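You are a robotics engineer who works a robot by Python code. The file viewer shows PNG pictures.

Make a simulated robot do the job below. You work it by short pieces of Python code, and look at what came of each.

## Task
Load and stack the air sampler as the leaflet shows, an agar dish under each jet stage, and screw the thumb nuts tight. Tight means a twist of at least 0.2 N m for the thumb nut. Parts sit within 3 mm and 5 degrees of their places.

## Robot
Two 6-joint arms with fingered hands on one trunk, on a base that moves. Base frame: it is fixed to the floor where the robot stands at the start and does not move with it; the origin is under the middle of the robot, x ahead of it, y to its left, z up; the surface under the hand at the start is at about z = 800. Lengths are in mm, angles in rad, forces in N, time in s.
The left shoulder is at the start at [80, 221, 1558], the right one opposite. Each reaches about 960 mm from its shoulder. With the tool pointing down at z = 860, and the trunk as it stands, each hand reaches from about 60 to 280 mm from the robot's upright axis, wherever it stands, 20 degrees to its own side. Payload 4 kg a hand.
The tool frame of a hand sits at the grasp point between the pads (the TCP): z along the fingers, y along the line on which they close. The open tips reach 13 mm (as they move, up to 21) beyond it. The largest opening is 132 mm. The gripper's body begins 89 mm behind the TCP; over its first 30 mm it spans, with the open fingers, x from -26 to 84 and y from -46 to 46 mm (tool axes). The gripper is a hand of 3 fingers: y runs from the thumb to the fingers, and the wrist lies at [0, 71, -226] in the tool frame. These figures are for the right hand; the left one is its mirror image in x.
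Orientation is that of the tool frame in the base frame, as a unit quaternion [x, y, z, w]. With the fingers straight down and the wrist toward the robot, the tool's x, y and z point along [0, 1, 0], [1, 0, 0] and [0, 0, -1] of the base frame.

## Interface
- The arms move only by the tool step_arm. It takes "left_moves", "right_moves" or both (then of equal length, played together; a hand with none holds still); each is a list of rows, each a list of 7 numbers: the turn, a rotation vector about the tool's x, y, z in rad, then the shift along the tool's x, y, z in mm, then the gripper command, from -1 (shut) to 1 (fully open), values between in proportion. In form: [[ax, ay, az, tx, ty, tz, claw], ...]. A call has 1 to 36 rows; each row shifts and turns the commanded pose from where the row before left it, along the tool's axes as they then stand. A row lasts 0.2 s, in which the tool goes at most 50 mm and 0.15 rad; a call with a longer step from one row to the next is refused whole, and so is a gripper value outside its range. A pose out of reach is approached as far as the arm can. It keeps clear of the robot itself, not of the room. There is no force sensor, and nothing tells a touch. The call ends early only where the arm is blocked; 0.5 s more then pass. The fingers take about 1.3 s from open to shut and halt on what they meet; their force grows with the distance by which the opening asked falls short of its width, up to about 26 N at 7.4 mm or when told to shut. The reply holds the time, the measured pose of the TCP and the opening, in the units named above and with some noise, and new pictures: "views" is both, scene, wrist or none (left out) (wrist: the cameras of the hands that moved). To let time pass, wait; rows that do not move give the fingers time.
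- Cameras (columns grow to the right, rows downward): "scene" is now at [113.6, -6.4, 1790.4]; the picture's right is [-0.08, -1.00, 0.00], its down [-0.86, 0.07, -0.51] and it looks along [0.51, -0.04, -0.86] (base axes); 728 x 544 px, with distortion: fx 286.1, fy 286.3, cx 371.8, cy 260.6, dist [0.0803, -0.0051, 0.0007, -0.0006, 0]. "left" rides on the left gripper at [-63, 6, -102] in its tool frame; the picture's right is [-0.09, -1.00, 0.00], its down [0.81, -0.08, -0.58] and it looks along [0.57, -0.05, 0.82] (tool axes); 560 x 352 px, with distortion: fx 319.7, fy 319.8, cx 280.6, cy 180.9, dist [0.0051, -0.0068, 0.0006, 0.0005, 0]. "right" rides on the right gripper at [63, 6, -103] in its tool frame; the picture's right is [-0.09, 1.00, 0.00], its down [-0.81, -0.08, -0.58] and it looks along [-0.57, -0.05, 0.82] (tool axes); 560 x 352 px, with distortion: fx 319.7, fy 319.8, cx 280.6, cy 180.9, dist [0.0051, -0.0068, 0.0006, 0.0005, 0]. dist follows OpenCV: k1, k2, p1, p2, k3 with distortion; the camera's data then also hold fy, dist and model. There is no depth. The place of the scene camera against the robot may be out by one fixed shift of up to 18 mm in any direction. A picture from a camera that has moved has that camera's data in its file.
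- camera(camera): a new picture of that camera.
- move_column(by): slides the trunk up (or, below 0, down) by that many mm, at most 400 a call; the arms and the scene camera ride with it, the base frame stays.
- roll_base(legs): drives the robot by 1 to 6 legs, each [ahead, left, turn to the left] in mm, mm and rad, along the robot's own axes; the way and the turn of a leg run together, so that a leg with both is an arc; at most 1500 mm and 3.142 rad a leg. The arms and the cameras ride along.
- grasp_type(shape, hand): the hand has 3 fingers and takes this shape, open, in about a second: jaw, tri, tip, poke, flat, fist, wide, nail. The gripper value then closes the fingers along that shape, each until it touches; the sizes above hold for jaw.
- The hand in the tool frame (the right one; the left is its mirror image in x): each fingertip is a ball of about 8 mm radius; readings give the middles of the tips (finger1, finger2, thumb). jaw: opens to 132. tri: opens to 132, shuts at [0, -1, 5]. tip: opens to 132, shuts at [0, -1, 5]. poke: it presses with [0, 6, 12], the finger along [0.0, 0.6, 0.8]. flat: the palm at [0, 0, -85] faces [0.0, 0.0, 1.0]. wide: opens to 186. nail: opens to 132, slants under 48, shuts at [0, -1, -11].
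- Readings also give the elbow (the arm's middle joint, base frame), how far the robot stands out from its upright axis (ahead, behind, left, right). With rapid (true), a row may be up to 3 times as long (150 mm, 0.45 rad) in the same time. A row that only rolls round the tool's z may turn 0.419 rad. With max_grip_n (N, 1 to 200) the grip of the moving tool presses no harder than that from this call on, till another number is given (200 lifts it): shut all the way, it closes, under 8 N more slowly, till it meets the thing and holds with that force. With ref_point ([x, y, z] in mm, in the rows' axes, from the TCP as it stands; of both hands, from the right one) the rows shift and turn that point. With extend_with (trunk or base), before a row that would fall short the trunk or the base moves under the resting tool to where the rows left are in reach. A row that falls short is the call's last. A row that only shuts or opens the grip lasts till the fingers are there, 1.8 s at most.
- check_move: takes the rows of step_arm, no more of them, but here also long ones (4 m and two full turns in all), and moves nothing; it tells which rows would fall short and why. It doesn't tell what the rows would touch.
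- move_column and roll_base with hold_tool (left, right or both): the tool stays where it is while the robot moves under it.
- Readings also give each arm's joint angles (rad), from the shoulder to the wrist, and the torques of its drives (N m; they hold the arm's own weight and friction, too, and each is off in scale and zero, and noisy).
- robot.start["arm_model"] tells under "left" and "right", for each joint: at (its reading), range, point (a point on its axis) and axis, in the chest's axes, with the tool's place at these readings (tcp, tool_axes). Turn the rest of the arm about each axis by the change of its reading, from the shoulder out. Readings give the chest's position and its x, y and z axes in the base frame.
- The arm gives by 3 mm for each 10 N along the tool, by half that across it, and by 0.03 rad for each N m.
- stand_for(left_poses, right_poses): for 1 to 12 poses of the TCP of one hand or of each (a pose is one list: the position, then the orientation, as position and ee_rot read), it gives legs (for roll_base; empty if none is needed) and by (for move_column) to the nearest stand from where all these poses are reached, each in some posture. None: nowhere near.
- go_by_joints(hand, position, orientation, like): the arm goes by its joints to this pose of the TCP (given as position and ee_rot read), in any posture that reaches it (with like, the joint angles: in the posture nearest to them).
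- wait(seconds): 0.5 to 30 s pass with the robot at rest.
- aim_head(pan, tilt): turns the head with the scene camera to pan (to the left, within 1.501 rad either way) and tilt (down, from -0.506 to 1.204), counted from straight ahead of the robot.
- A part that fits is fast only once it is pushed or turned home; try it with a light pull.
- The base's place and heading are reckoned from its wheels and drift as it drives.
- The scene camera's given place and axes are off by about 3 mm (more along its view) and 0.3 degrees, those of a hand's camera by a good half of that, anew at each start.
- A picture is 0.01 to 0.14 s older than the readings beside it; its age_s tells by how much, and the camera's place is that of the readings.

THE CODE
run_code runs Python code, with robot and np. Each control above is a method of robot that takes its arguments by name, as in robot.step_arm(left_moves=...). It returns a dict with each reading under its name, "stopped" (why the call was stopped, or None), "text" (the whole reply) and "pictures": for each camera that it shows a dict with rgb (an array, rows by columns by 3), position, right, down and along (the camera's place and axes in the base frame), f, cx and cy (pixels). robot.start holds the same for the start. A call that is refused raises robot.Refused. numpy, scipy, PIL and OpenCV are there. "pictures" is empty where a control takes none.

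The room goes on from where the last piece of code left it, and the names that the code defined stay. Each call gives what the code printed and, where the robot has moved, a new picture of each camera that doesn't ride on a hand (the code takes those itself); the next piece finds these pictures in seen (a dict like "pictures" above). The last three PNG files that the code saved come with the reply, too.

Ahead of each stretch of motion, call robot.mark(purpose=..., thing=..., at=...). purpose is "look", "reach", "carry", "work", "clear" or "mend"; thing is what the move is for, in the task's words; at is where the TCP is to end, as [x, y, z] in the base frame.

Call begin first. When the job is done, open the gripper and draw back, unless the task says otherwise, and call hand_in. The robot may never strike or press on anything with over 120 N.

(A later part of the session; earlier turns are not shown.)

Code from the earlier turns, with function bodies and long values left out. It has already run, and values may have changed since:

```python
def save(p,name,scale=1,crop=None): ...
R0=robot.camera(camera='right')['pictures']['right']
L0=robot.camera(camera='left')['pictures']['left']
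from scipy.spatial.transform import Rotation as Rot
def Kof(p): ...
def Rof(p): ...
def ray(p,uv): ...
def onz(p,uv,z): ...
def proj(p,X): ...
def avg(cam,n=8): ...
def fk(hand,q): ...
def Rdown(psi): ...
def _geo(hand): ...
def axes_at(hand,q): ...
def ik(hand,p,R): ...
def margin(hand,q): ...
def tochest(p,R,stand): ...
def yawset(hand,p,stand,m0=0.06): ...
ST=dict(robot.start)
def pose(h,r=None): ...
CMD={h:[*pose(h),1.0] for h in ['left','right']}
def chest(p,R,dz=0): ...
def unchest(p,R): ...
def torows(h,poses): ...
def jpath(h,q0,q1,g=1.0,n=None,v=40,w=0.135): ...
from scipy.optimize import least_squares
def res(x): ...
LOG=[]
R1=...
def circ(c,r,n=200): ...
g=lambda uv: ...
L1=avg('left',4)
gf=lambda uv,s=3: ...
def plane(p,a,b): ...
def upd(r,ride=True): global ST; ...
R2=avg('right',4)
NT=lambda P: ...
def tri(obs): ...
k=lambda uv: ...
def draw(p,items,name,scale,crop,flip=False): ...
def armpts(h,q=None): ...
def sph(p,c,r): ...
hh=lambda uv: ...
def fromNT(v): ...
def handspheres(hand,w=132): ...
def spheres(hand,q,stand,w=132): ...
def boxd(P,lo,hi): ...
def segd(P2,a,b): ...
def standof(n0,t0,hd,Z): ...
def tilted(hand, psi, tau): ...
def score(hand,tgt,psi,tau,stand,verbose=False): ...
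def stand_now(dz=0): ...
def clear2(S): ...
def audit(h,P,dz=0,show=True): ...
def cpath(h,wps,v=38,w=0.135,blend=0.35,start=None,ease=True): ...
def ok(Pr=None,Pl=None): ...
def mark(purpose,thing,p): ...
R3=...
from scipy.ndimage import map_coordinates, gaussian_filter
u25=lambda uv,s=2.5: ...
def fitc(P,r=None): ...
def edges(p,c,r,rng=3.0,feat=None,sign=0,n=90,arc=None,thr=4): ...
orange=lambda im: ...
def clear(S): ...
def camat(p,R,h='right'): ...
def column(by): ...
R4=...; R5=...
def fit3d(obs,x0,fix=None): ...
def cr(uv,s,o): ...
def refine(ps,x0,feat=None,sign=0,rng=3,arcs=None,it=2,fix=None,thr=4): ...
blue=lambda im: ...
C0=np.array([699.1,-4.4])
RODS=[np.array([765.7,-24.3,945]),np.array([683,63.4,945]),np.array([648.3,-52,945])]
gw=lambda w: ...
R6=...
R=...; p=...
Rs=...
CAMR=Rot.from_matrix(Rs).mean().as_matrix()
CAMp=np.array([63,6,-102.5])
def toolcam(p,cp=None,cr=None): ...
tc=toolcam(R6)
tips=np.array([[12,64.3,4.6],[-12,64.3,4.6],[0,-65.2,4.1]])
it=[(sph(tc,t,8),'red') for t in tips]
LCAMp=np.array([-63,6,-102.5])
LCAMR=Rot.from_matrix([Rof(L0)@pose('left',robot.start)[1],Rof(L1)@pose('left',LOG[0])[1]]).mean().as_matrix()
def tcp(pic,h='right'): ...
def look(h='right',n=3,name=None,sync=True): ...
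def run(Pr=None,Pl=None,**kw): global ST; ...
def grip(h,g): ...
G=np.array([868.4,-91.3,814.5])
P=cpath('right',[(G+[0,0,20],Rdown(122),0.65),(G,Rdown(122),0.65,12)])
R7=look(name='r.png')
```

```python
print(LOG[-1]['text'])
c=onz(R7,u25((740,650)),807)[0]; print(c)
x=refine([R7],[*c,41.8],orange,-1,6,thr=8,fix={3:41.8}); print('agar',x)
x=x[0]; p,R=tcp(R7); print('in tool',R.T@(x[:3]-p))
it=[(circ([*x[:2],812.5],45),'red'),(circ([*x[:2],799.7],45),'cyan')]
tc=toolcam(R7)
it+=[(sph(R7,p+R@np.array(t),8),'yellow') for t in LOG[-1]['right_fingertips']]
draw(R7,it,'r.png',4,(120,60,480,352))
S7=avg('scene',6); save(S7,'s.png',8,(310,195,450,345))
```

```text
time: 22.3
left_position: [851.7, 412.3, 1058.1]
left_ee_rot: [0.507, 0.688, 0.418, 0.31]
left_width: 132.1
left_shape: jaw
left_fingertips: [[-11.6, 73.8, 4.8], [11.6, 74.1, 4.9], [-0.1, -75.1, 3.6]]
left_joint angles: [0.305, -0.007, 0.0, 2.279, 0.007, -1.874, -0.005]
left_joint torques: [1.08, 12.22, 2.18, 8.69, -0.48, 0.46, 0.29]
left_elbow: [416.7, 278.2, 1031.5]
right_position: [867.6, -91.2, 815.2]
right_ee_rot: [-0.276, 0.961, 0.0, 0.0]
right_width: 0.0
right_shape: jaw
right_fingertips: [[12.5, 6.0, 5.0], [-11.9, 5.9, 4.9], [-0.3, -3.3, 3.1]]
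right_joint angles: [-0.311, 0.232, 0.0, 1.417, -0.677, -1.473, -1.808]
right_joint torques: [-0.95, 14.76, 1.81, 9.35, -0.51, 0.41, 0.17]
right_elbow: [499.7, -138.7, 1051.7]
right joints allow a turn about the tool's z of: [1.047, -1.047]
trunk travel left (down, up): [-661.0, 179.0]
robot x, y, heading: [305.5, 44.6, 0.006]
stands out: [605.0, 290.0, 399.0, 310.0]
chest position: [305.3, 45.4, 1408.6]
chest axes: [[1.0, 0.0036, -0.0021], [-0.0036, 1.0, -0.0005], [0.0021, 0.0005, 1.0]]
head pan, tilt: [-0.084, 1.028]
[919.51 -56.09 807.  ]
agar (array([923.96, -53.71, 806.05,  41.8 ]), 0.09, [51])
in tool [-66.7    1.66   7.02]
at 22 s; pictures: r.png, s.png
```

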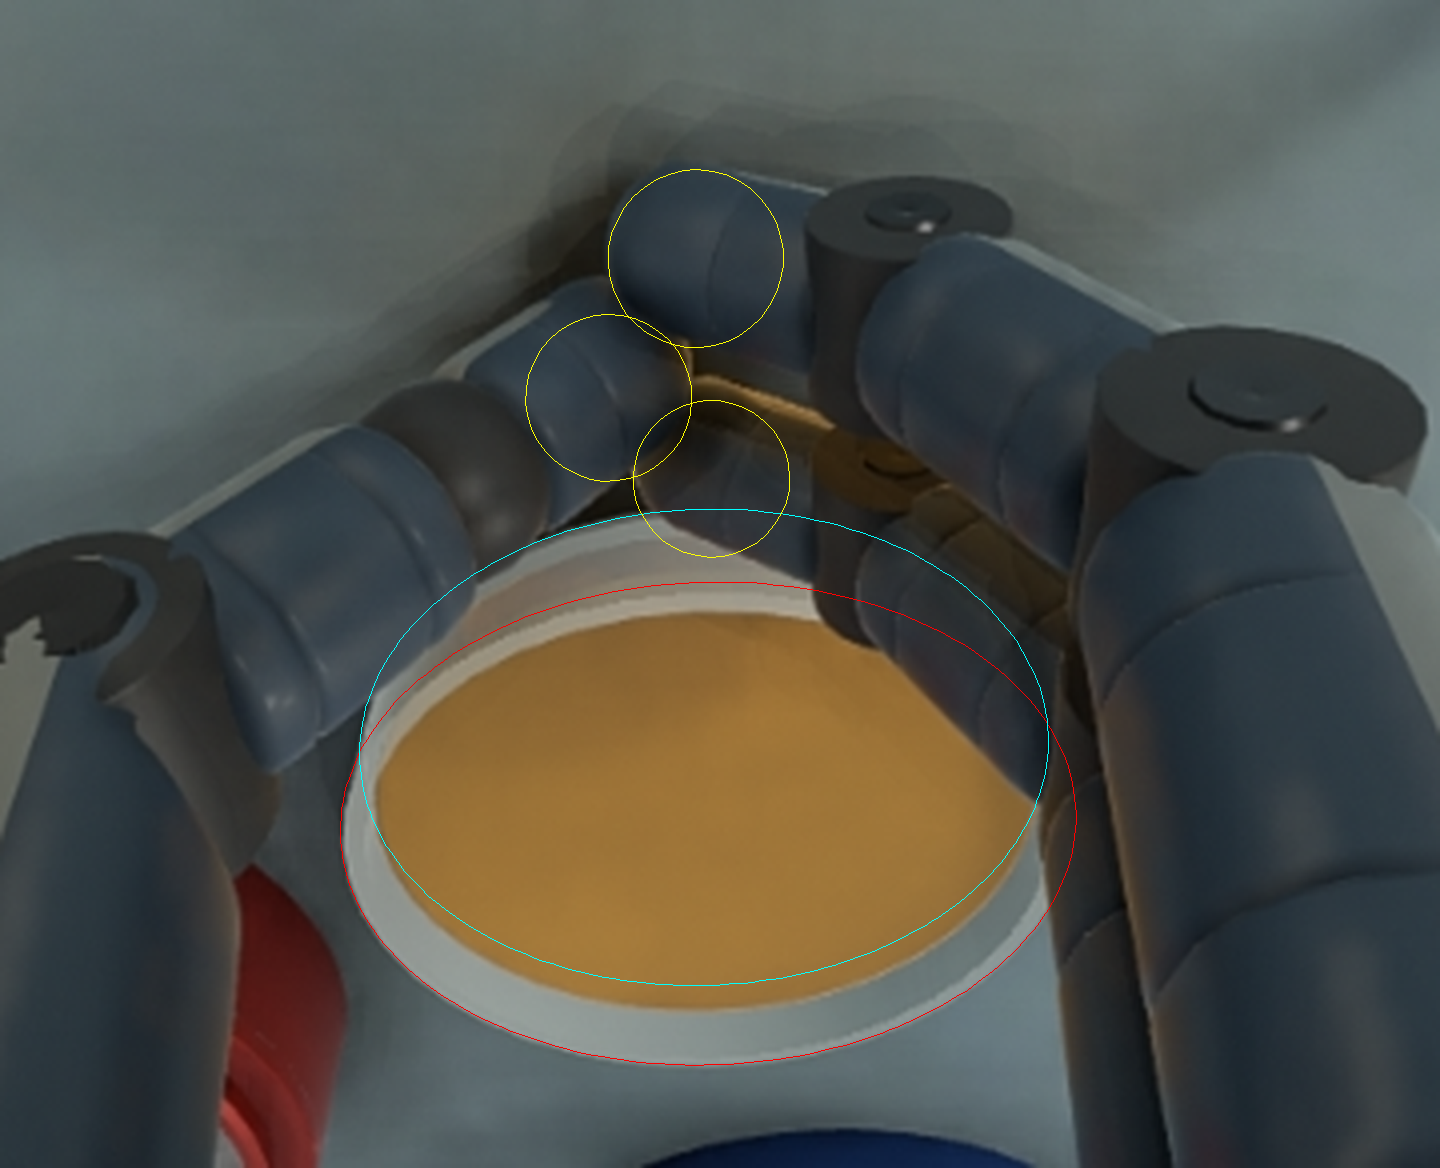

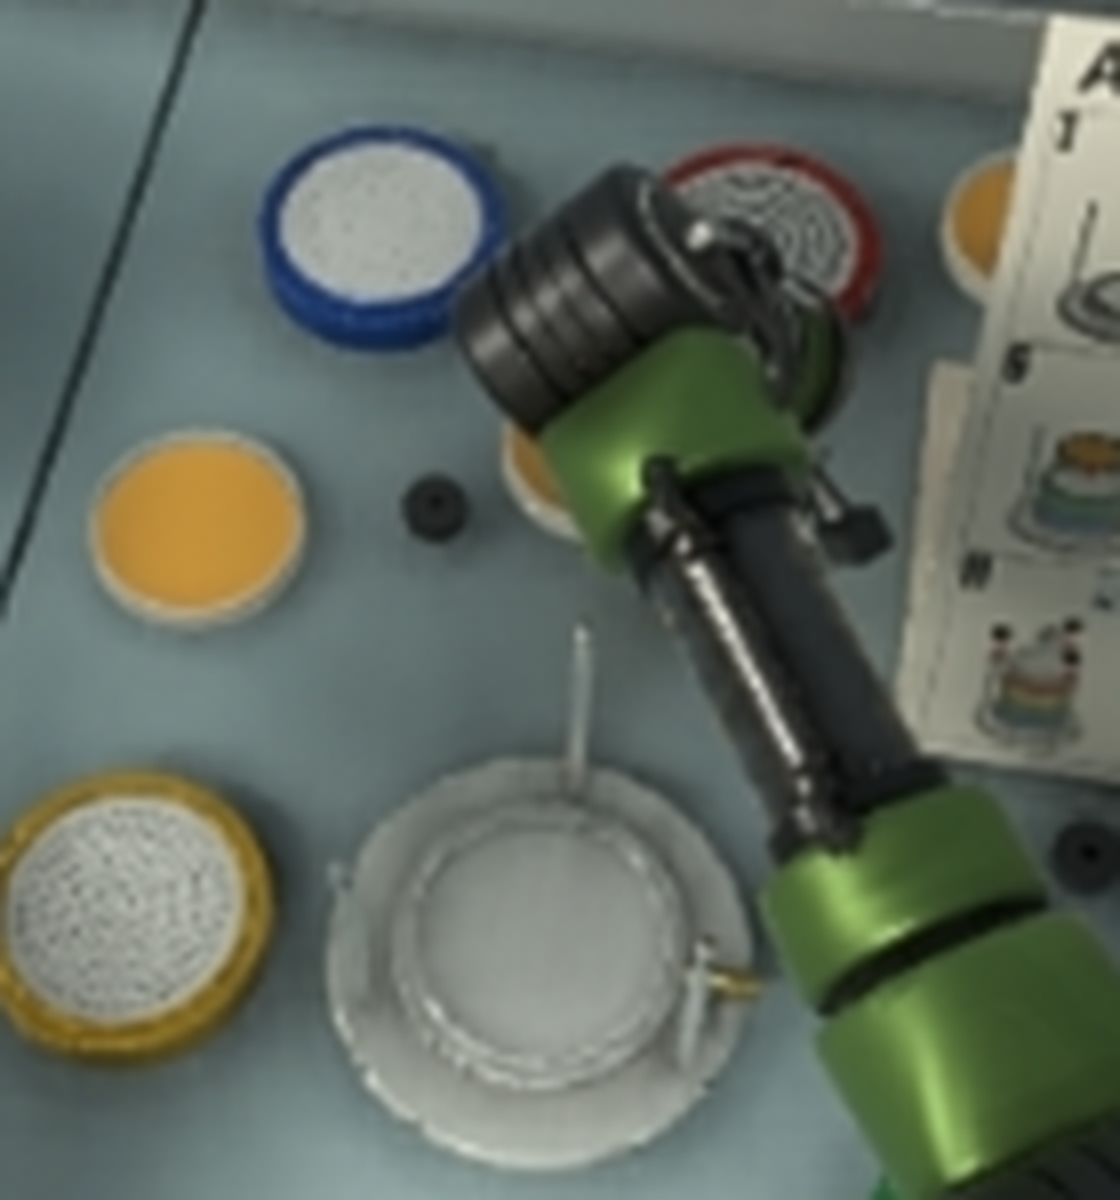

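```python
G=np.array([924,-53.7,814.5]); p0=CMD['right'][0]
P=cpath('right',[(p0+[0,0,35],Rdown(122),-1,20),(G+[-20,-15,62],Rdown(155),0.2),(G+[0,0,45],Rdown(176),gw(104))]); m,wst=audit('right',P)
for p,R,g in P: print(p,round(g,2))
if m>0.03 and ok(P):
    mark('mend','agar dish',P[-1][0]); run(P,max_grip_n=200)
    R8=look(name='r.png')
    print('agar',refine([R8],[924,-53.7,806,41.8],orange,-1,4,thr=8,fix={3:41.8}))
```

```text
right 11 rows; joint margin 0.23 (j7) max dq 0.13 {'board': 33, 'plate': 72, 'rods': 52, 'table': 9}
[868.31 -90.55 818.27] -1.0
[868.5  -90.43 831.76] -0.99
[871.46 -88.62 846.46] -0.89
[877.95 -84.65 855.65] -0.68
[886.11 -79.65 862.18] -0.4
[894.27 -74.65 868.71] -0.13
[902.24 -69.58 872.72] 0.12
[909.78 -64.34 871.26] 0.31
[916.95 -58.99 865.49] 0.44
[922.03 -55.17 861.17] 0.54
[924.  -53.7 859.5] 0.58
right t 25.2 read [925.3 -54.3 860.1] w 103.6 tips [[11.7, 58.5, 4.8], [-11.1, 59.3, 5.3], [0.3, -61.0, 3.2]]
  right tcp [926.34 -54.53 860.39] off aim [ 2.34 -0.83  0.89] deg [0.11 0.22 0.23]
agar (array([928.01, -54.64, 807.57,  41.8 ]), 0.27, [90])
at 25 s; pictures: scene, r.png
```

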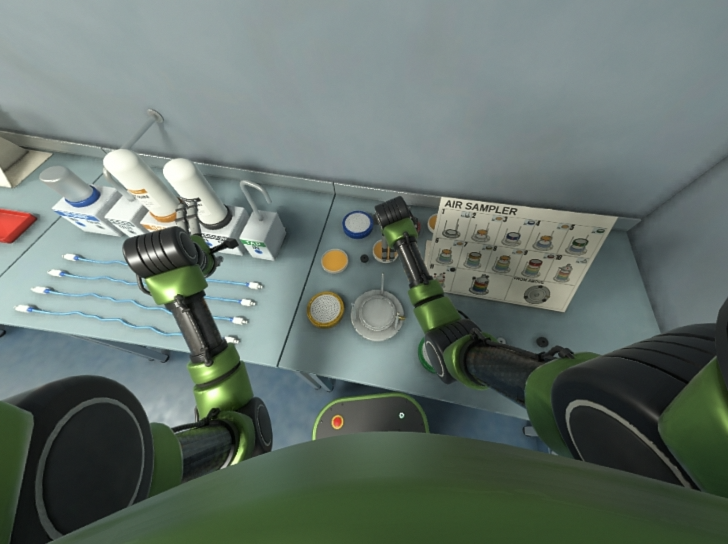

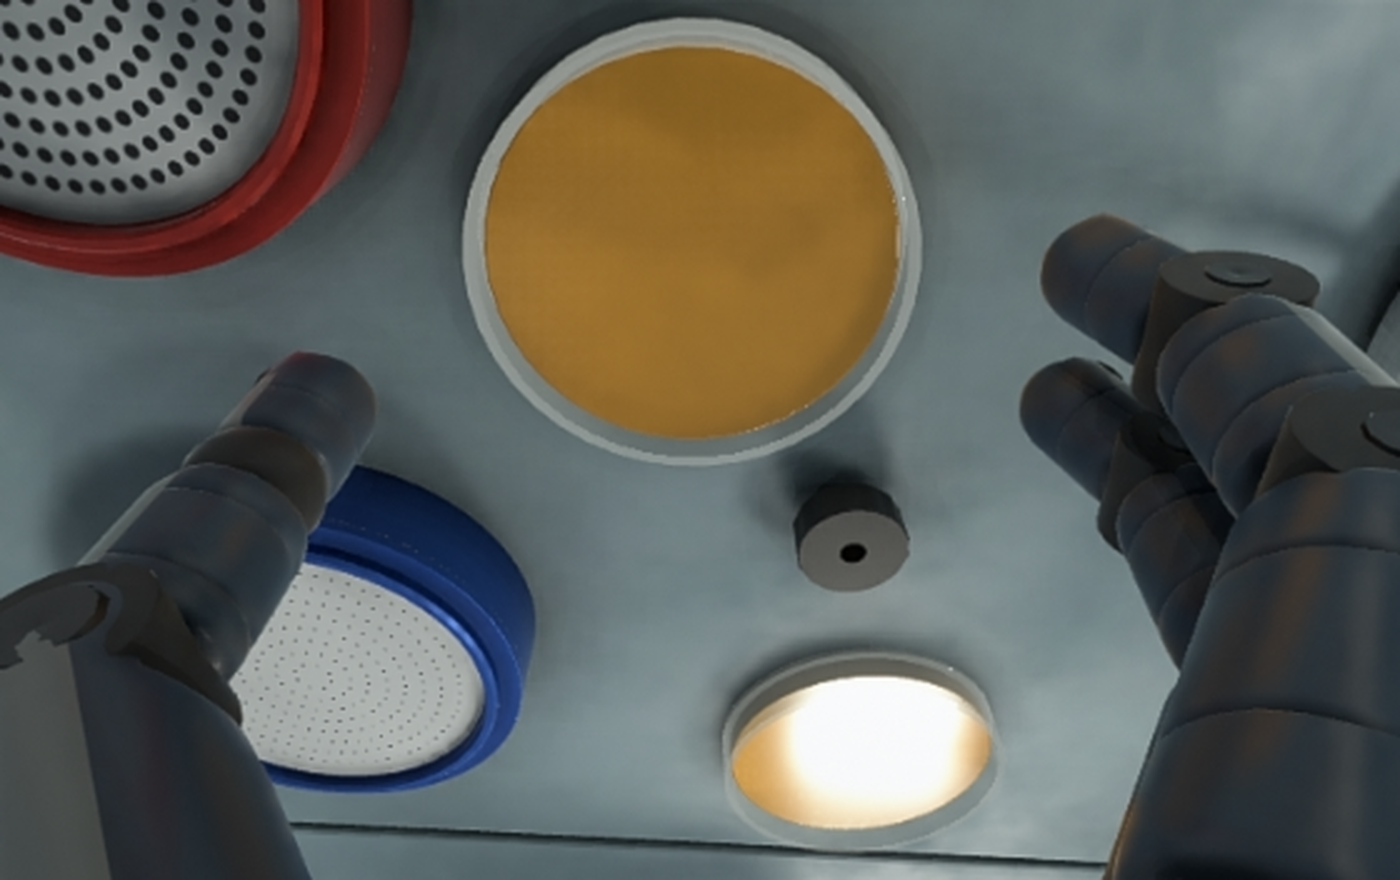

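```python
def blob(p,uv,r=4,dark=True):
    im=p['rgb'].astype(float).mean(2); uv=np.array(uv,float)
    for i in range(3):
        x0,y0=np.round(uv).astype(int); ys,xs=np.mgrid[y0-r-2:y0+r+3,x0-r-2:x0+r+3]; v=im[ys,xs]; d=np.hypot(xs-uv[0],ys-uv[1])
        bg=np.median(v[(d>r)&(d<r+2)]); w=np.clip((bg-v) if dark else (v-bg),0,None)*(d<=r+.5); w=np.clip(w-0.25*w.max(),0,None)
        uv=np.array([(w*xs).sum(),(w*ys).sum()])/w.sum()
    return uv
N1=[(R4,blob(R4,u25((707,504)),3)),(R5,blob(R5,u25((697,627)),5)),(R6,blob(R6,u25((1033,547)),7)),(R8,blob(R8,u25((852,553)),7))]
print(tri(N1))
for p,uv in N1: print(onz(p,uv,814.3))
print('rim',refine([R8],[928,-54.6,813,45],None,-1,2,arcs=[(10,170)],fix={3:45}),'foot',refine([R8],[928,-54.6,800,45],None,-1,2,arcs=[(210,320)],fix={3:45}))
print('blue',refine([R8],[1041.8,33.5,825.3,44.3],None,-1,4,thr=10,fix={2:825.3}))
print('agar z fixed',refine([R8],[928,-54.6,807,41.8],orange,-1,4,thr=8,fix={2:807}),refine([R7],[924,-53.7,807,41.8],orange,-1,4,thr=8,fix={2:807}))
```

```text
(array([899.31,  21.31, 813.92]), [0.4167678966376354, 0.6905764494017527, 0.3568255731708928, 2.2000203212933673])
[[898.63  20.98 814.3 ]]
[[898.82  20.49 814.3 ]]
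[[898.83  20.91 814.3 ]]
[[900.3   22.21 814.3 ]]
rim (array([928.08, -54.61, 813.57,  45.  ]), 0.08, [90]) foot (array([928.14, -54.5 , 800.57,  45.  ]), 0.11, [90])
blue (array([1042.84,   34.08,  825.3 ,   42.4 ]), 0.22, [52])
agar z fixed (array([928.05, -54.4 , 807.  ,  41.95]), 0.26, [90]) (array([923.05, -54.25, 807.  ,  41.4 ]), 0.1, [53])
at 25 s; pictures: none, as the robot has not moved
```

```python
G=np.array([927.6,-54.8,815.0])
P=cpath('right',[(G+[0,0,20],Rdown(176),gw(102)),(G,Rdown(176),gw(102),12)]); m,wst=audit('right',P)
mark('mend','agar dish',G); run(P+[(G,Rdown(176),gw(85))])
R9=look(name='r.png')
def inhand(pic,h='right',z=807):
    p,R=tcp(pic,h); x=refine([pic],[p[0],p[1],p[2]-7.5,41.9],orange,-1,5,thr=8,fix={3:41.9}); o=R.T@(x[0][:3]-p); print('  dish',x,'in tool',o); return o
inhand(R9)
```

```text
right 5 rows; joint margin 0.23 (j7) max dq 0.05 {'board': 54, 'rods': 59, 'table': 6}
right t 27.8 read [925.1 -53.1 815.1] w 85.6 tips [[12.3, 51.8, 4.7], [-12.2, 50.9, 5.3], [-1.1, -51.9, 4.5]]
  right tcp [926.49 -53.04 814.46] off aim [-1.11  1.76 -0.54] deg [0.06 0.07 0.06]
  dish (array([926.62, -53.23, 807.14,  41.9 ]), 0.47, [90]) in tool [ 0.18 -0.15  7.31]
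at 28 s; pictures: scene, r.png
```

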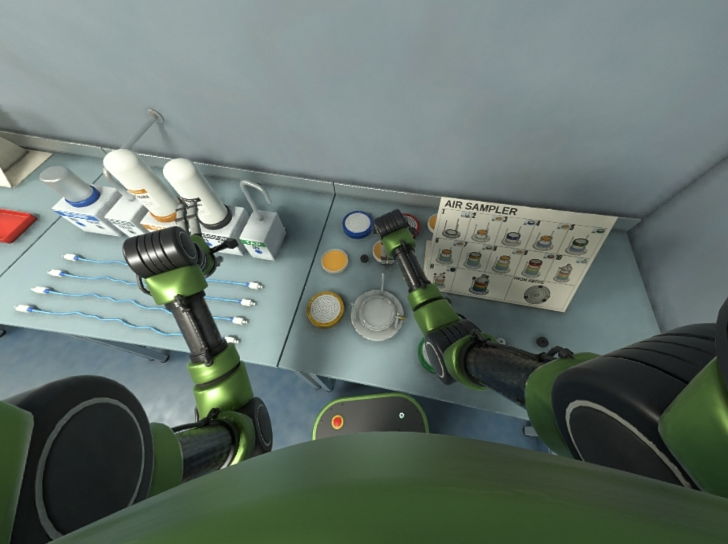

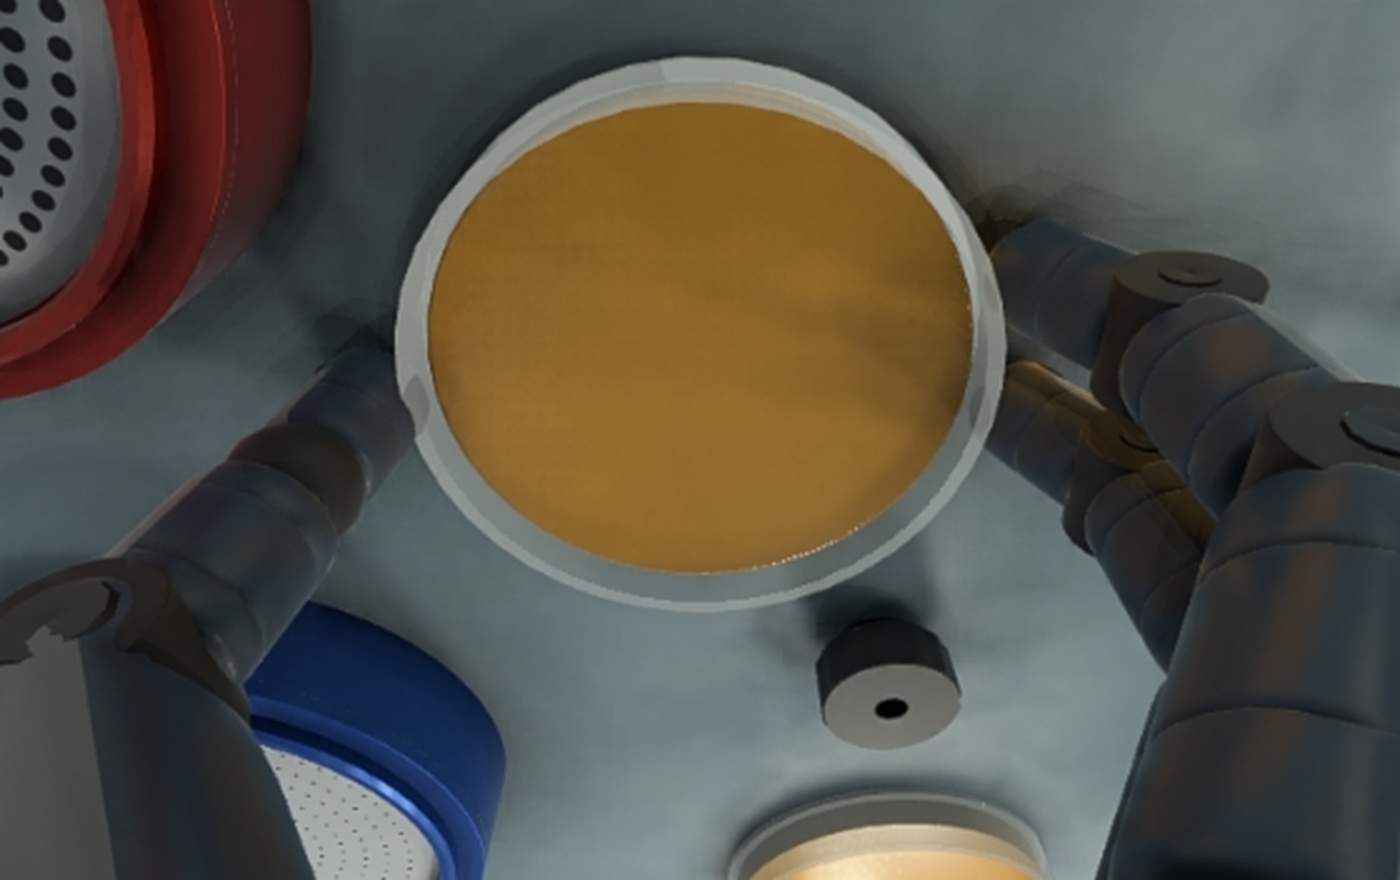

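```python
p0,Rr,g=CMD['right']
P=cpath('right',[(p0+[-3,0,30],Rdown(176),g,15)])
mark('carry','agar dish',P[-1][0]); run(P)
R10=look(name='r.png'); inhand(R10)
import time
time.sleep(1.5); R10b=look(); inhand(R10b)
```

```text
right t 29.1 read [922.4 -51.6 842.9] w 85.5 tips [[12.3, 51.8, 4.7], [-12.2, 50.9, 5.3], [-1.1, -51.9, 4.5]]
  right tcp [923.27 -51.86 842.63] off aim [-0.22  1.18 -1.83] deg [ 0.11 -0.05  0.09]
  dish (array([923.29, -52.51, 836.75,  41.9 ]), 1.6, [69]) in tool [ 0.66 -0.06  5.87]
  right tcp [923.27 -51.86 842.63] off aim [0. 0. 0.] deg [0. 0. 0.]
  dish (array([923.3 , -52.51, 836.73,  41.9 ]), 1.63, [69]) in tool [ 0.65 -0.08  5.89]
at 29 s; pictures: scene, r.png
```

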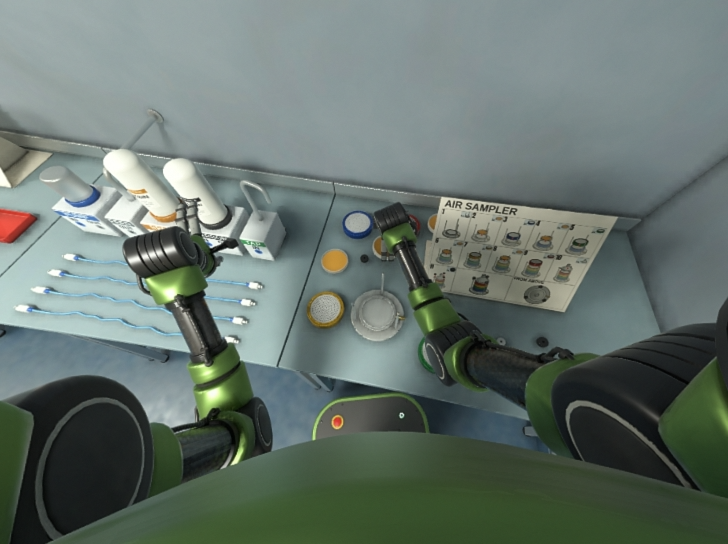

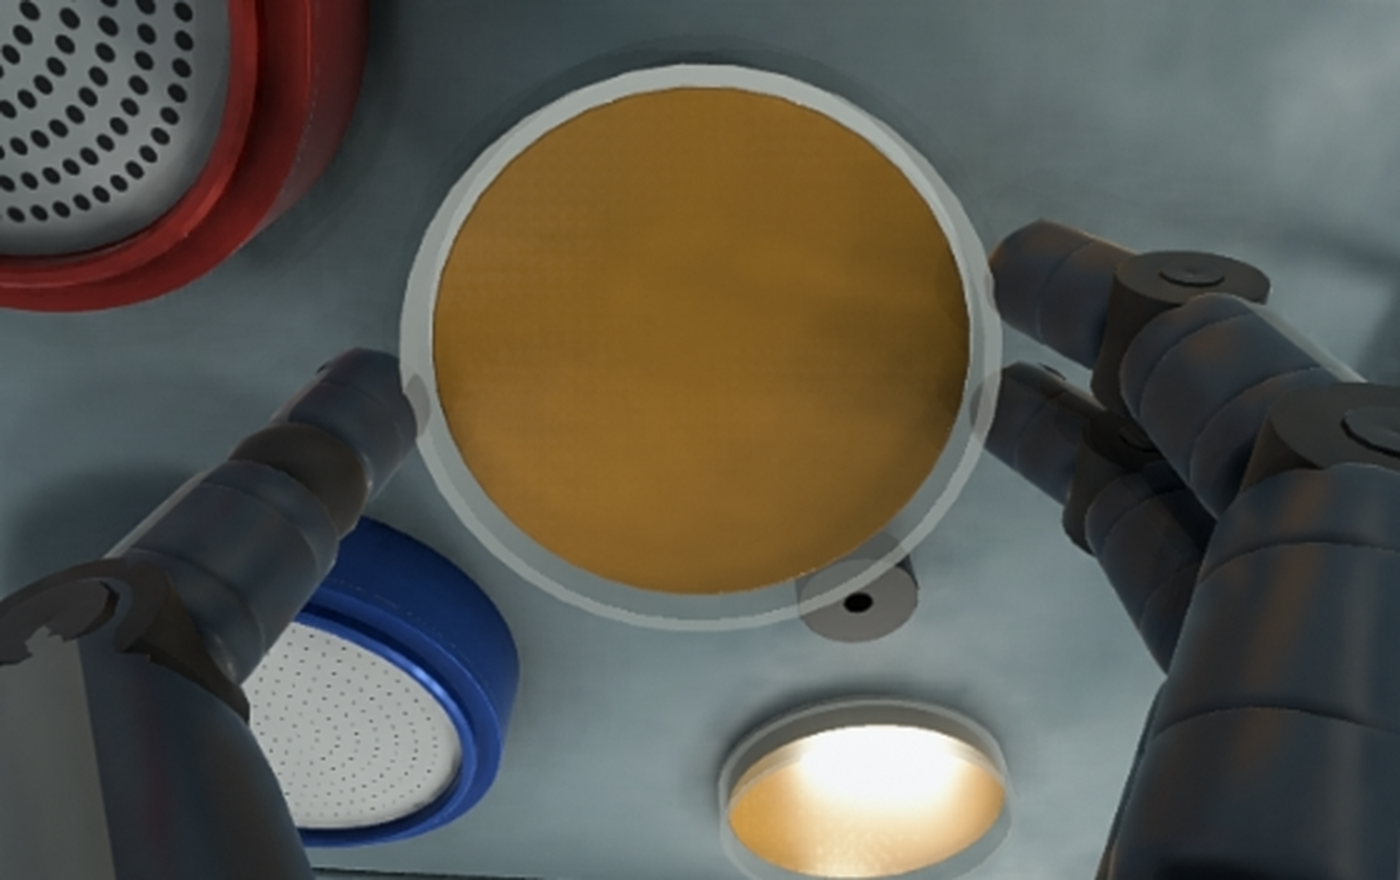

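```python
def circ3(c,nrm,r,ts):
    nrm=np.array(nrm,float)/np.linalg.norm(nrm); a=np.cross([0,1,0],nrm); a/=np.linalg.norm(a); b=np.cross(nrm,a)
    return np.array(c)+np.outer(np.cos(ts)*r,a)+np.outer(np.sin(ts)*r,b)
def edges3(p,c,nrm,r,rng,feat,sign,ts,thr):
    im=p['rgb'].astype(float); F=gaussian_filter(feat(im) if feat else im.mean(2),0.6); out=[]; ds=np.linspace(-rng,rng,61)
    for t in ts:
        uv=proj(p,circ3(c,nrm,r+ds,np.full(61,t)))
        if uv.min()<1 or uv[:,0].max()>F.shape[1]-2 or uv[:,1].max()>F.shape[0]-2: continue
        v=map_coordinates(F,[uv[:,1],uv[:,0]],order=3,prefilter=False); g=np.gradient(v)/np.linalg.norm(uv[1]-uv[0])
        g=g*sign if sign else abs(g); i=g.argmax()
        if 1<i<59 and g[i]>thr: out.append(uv[i])
    return np.array(out)
def cres(p,uv,c,nrm,r):
    nrm=np.array(nrm,float)/np.linalg.norm(nrm); d=ray(p,uv); o=p['position']; X=o+d*(((c-o)@nrm)/(d@nrm))[:,None]
    return np.linalg.norm(X-c,axis=1)-r
def toolview(pic,h='right'): return toolcam(pic) if h=='right' else toolcam(pic,LCAMp,LCAMR)
def dishpose(pic,h='right',x0=(0,0,7,0,0),name=None):
    tc=toolview(pic,h); x=np.array(x0,float); ts=np.linspace(0,2*np.pi,120,endpoint=False)
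    for rng in (9,3,1.5):
        uv=edges3(tc,x[:3],[x[3],x[4],1],41.9,rng,orange,-1,ts,7)
        s=least_squares(lambda x:cres(tc,uv,x[:3],[x[3],x[4],1],41.9),x,loss='soft_l1',f_scale=0.2); x=s.x
    nrm=np.array([x[3],x[4],1]); nrm/=np.linalg.norm(nrm)
    print('  agar centre in tool',x[:3],'tilt deg',np.degrees(np.arctan(x[3:])),'n',len(uv),'res %.2f'%np.median(abs(s.fun)),'bottom centre',x[:3]+nrm*7)
    if name:
        T_=np.linspace(0,2*np.pi,100)
        draw(tc,[(circ3(x[:3],nrm,41.9,T_),'lime'),(circ3(x[:3]-nrm*6.3,nrm,45,T_),'red'),(circ3(x[:3]+nrm*7,nrm,45,T_),'cyan')],name,4,(120,0,460,290))
    return x[:3],nrm
dishpose(R9,name='a.png'); dishpose(R10,name='b.png')
```

```text
agar centre in tool [ 0.04 -0.19  6.59] tilt deg [1.68 0.14] n 120 res 0.11 bottom centre [ 0.24 -0.17 13.58]
  agar centre in tool [ 0.37 -0.06  7.76] tilt deg [-8.68 -1.05] n 120 res 0.05 bottom centre [-0.69 -0.18 14.68]
at 29 s; pictures: a.png, b.png
```

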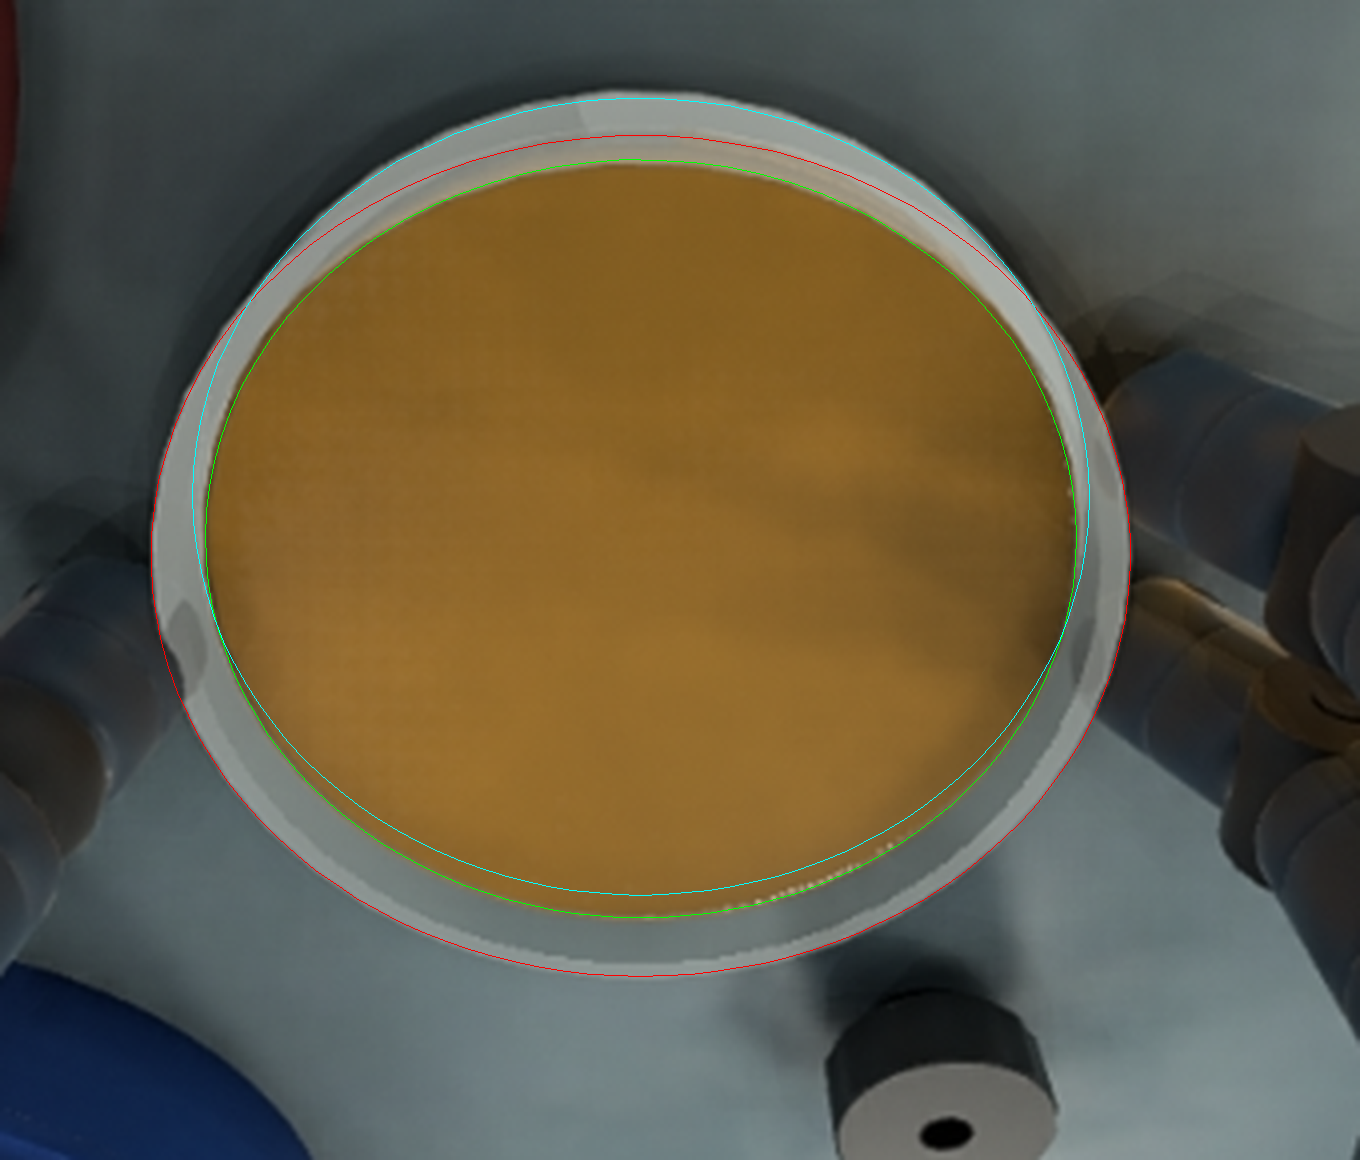

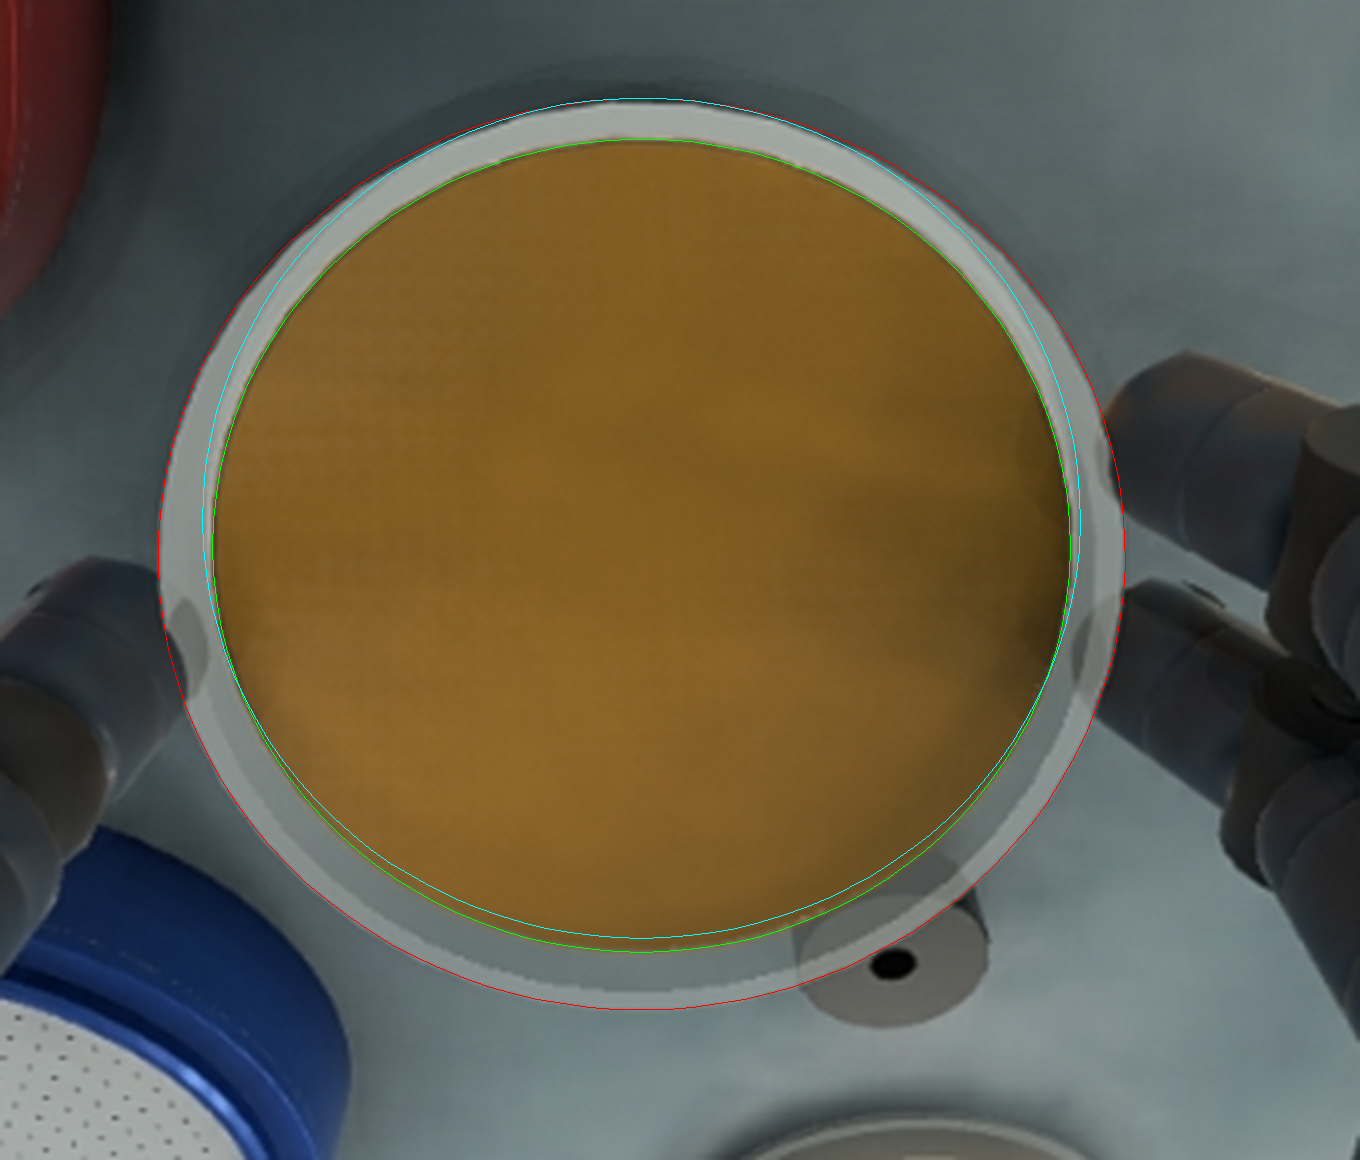

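```python
g=CMD['right'][2]
P=cpath('right',[(np.array([885,-45,990.]),Rdown(180),g,28),(np.array([699.1,-4.4,990.]),Rdown(186),g,30)]); m,wst=audit('right',P)
if m>0.03 and ok(P):
    mark('carry','agar dish',P[-1][0]); run(P)
    R11=look(); dishpose(R11,x0=(0.4,0,7.7,-0.15,0))
    draw(R11,[(circ([*C0,825.5],46),'red'),(circ([*C0,812],78),'cyan')]+[(np.array([r_,[r_[0],r_[1],812]]),'yellow') for r_ in RODS],'r.png',3,(0,0,560,352))
```

```text
right 14 rows; joint margin 0.11 (j7) max dq 0.09 {'board': 49, 'rods': 30, 'table': 41}
right t 32.5 read [698.3  -4.4 989.5] w 83.9 tips [[12.3, 48.7, 5.8], [-12.0, 50.0, 4.8], [0.4, -50.8, 4.3]]
  right tcp [699.45  -6.16 989.12] off aim [ 0.35 -1.76 -0.88] deg [-0.53 -0.02 -0.3 ]
  agar centre in tool [-0.05 -0.23  8.75] tilt deg [-12.14  -1.08] n 115 res 0.05 bottom centre [-1.52 -0.35 15.59]
at 32 s; pictures: scene, r.png
```

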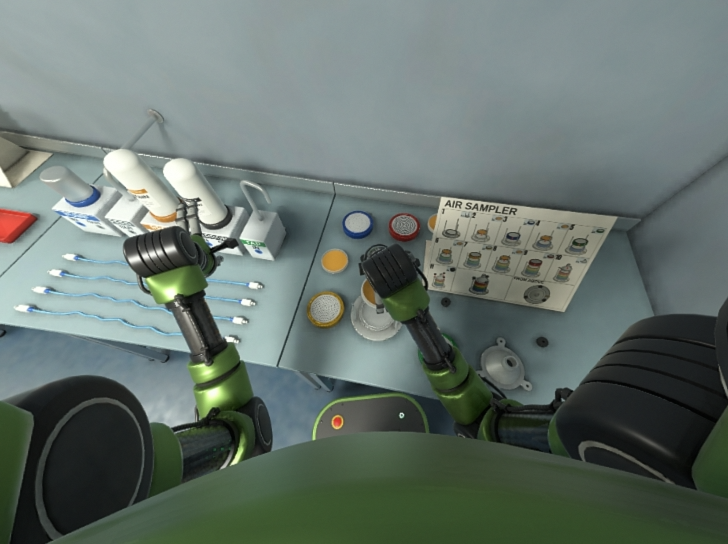

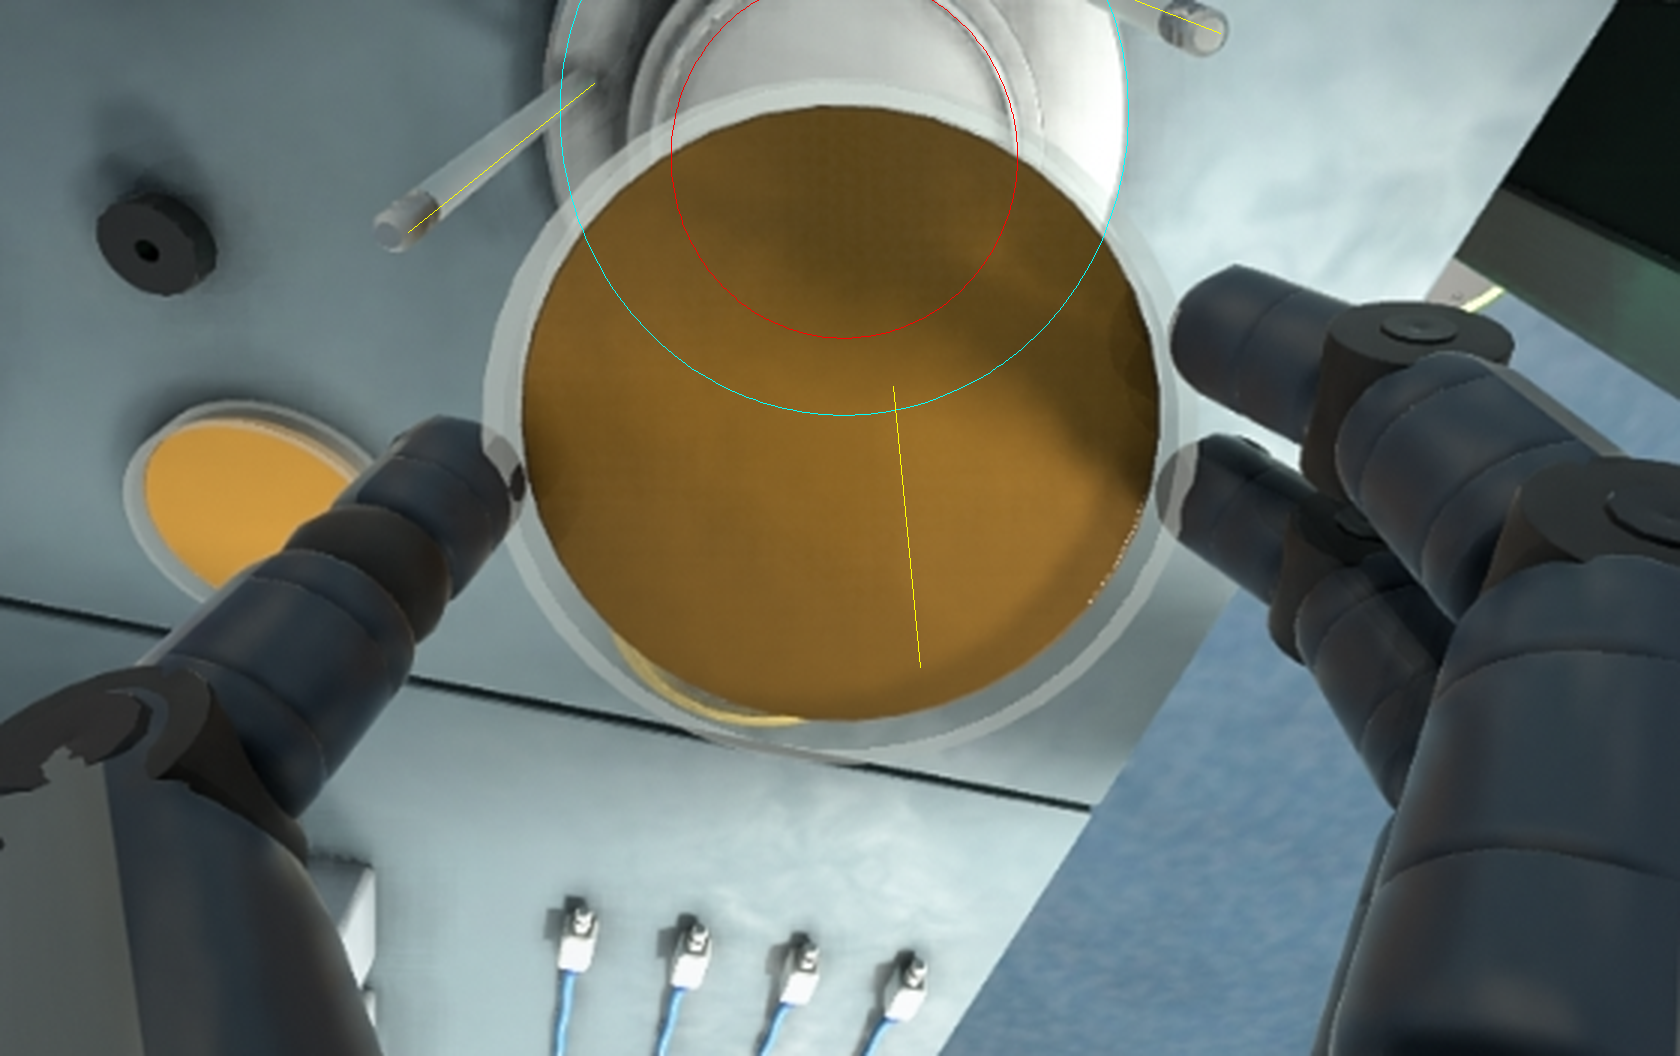

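```python
save(R11,'a.png',8,(110,0,270,110)); save(R11,'b.png',8,(270,0,430,110))
N1b=N1+[(R9,blob(R9,u25((890,708)),9)),(R10,blob(R10,u25((858,602)),8)),(R11,blob(R11,u25((147,250),3),5))]
for p,uv in N1b: print(onz(p,uv,814.3),uv)
```

```text
[[898.63  20.98 814.3 ]] [282.48 201.52]
[[898.82  20.49 814.3 ]] [278.32 250.54]
[[898.83  20.91 814.3 ]] [412.85 219.02]
[[900.3   22.21 814.3 ]] [340.79 220.79]
[[900.25  24.12 814.3 ]] [356.12 283.02]
[[899.14  23.69 814.3 ]] [342.82 240.61]
[[901.55  20.79 814.3 ]] [48.74 83.32]
at 32 s; pictures: a.png, b.png
```

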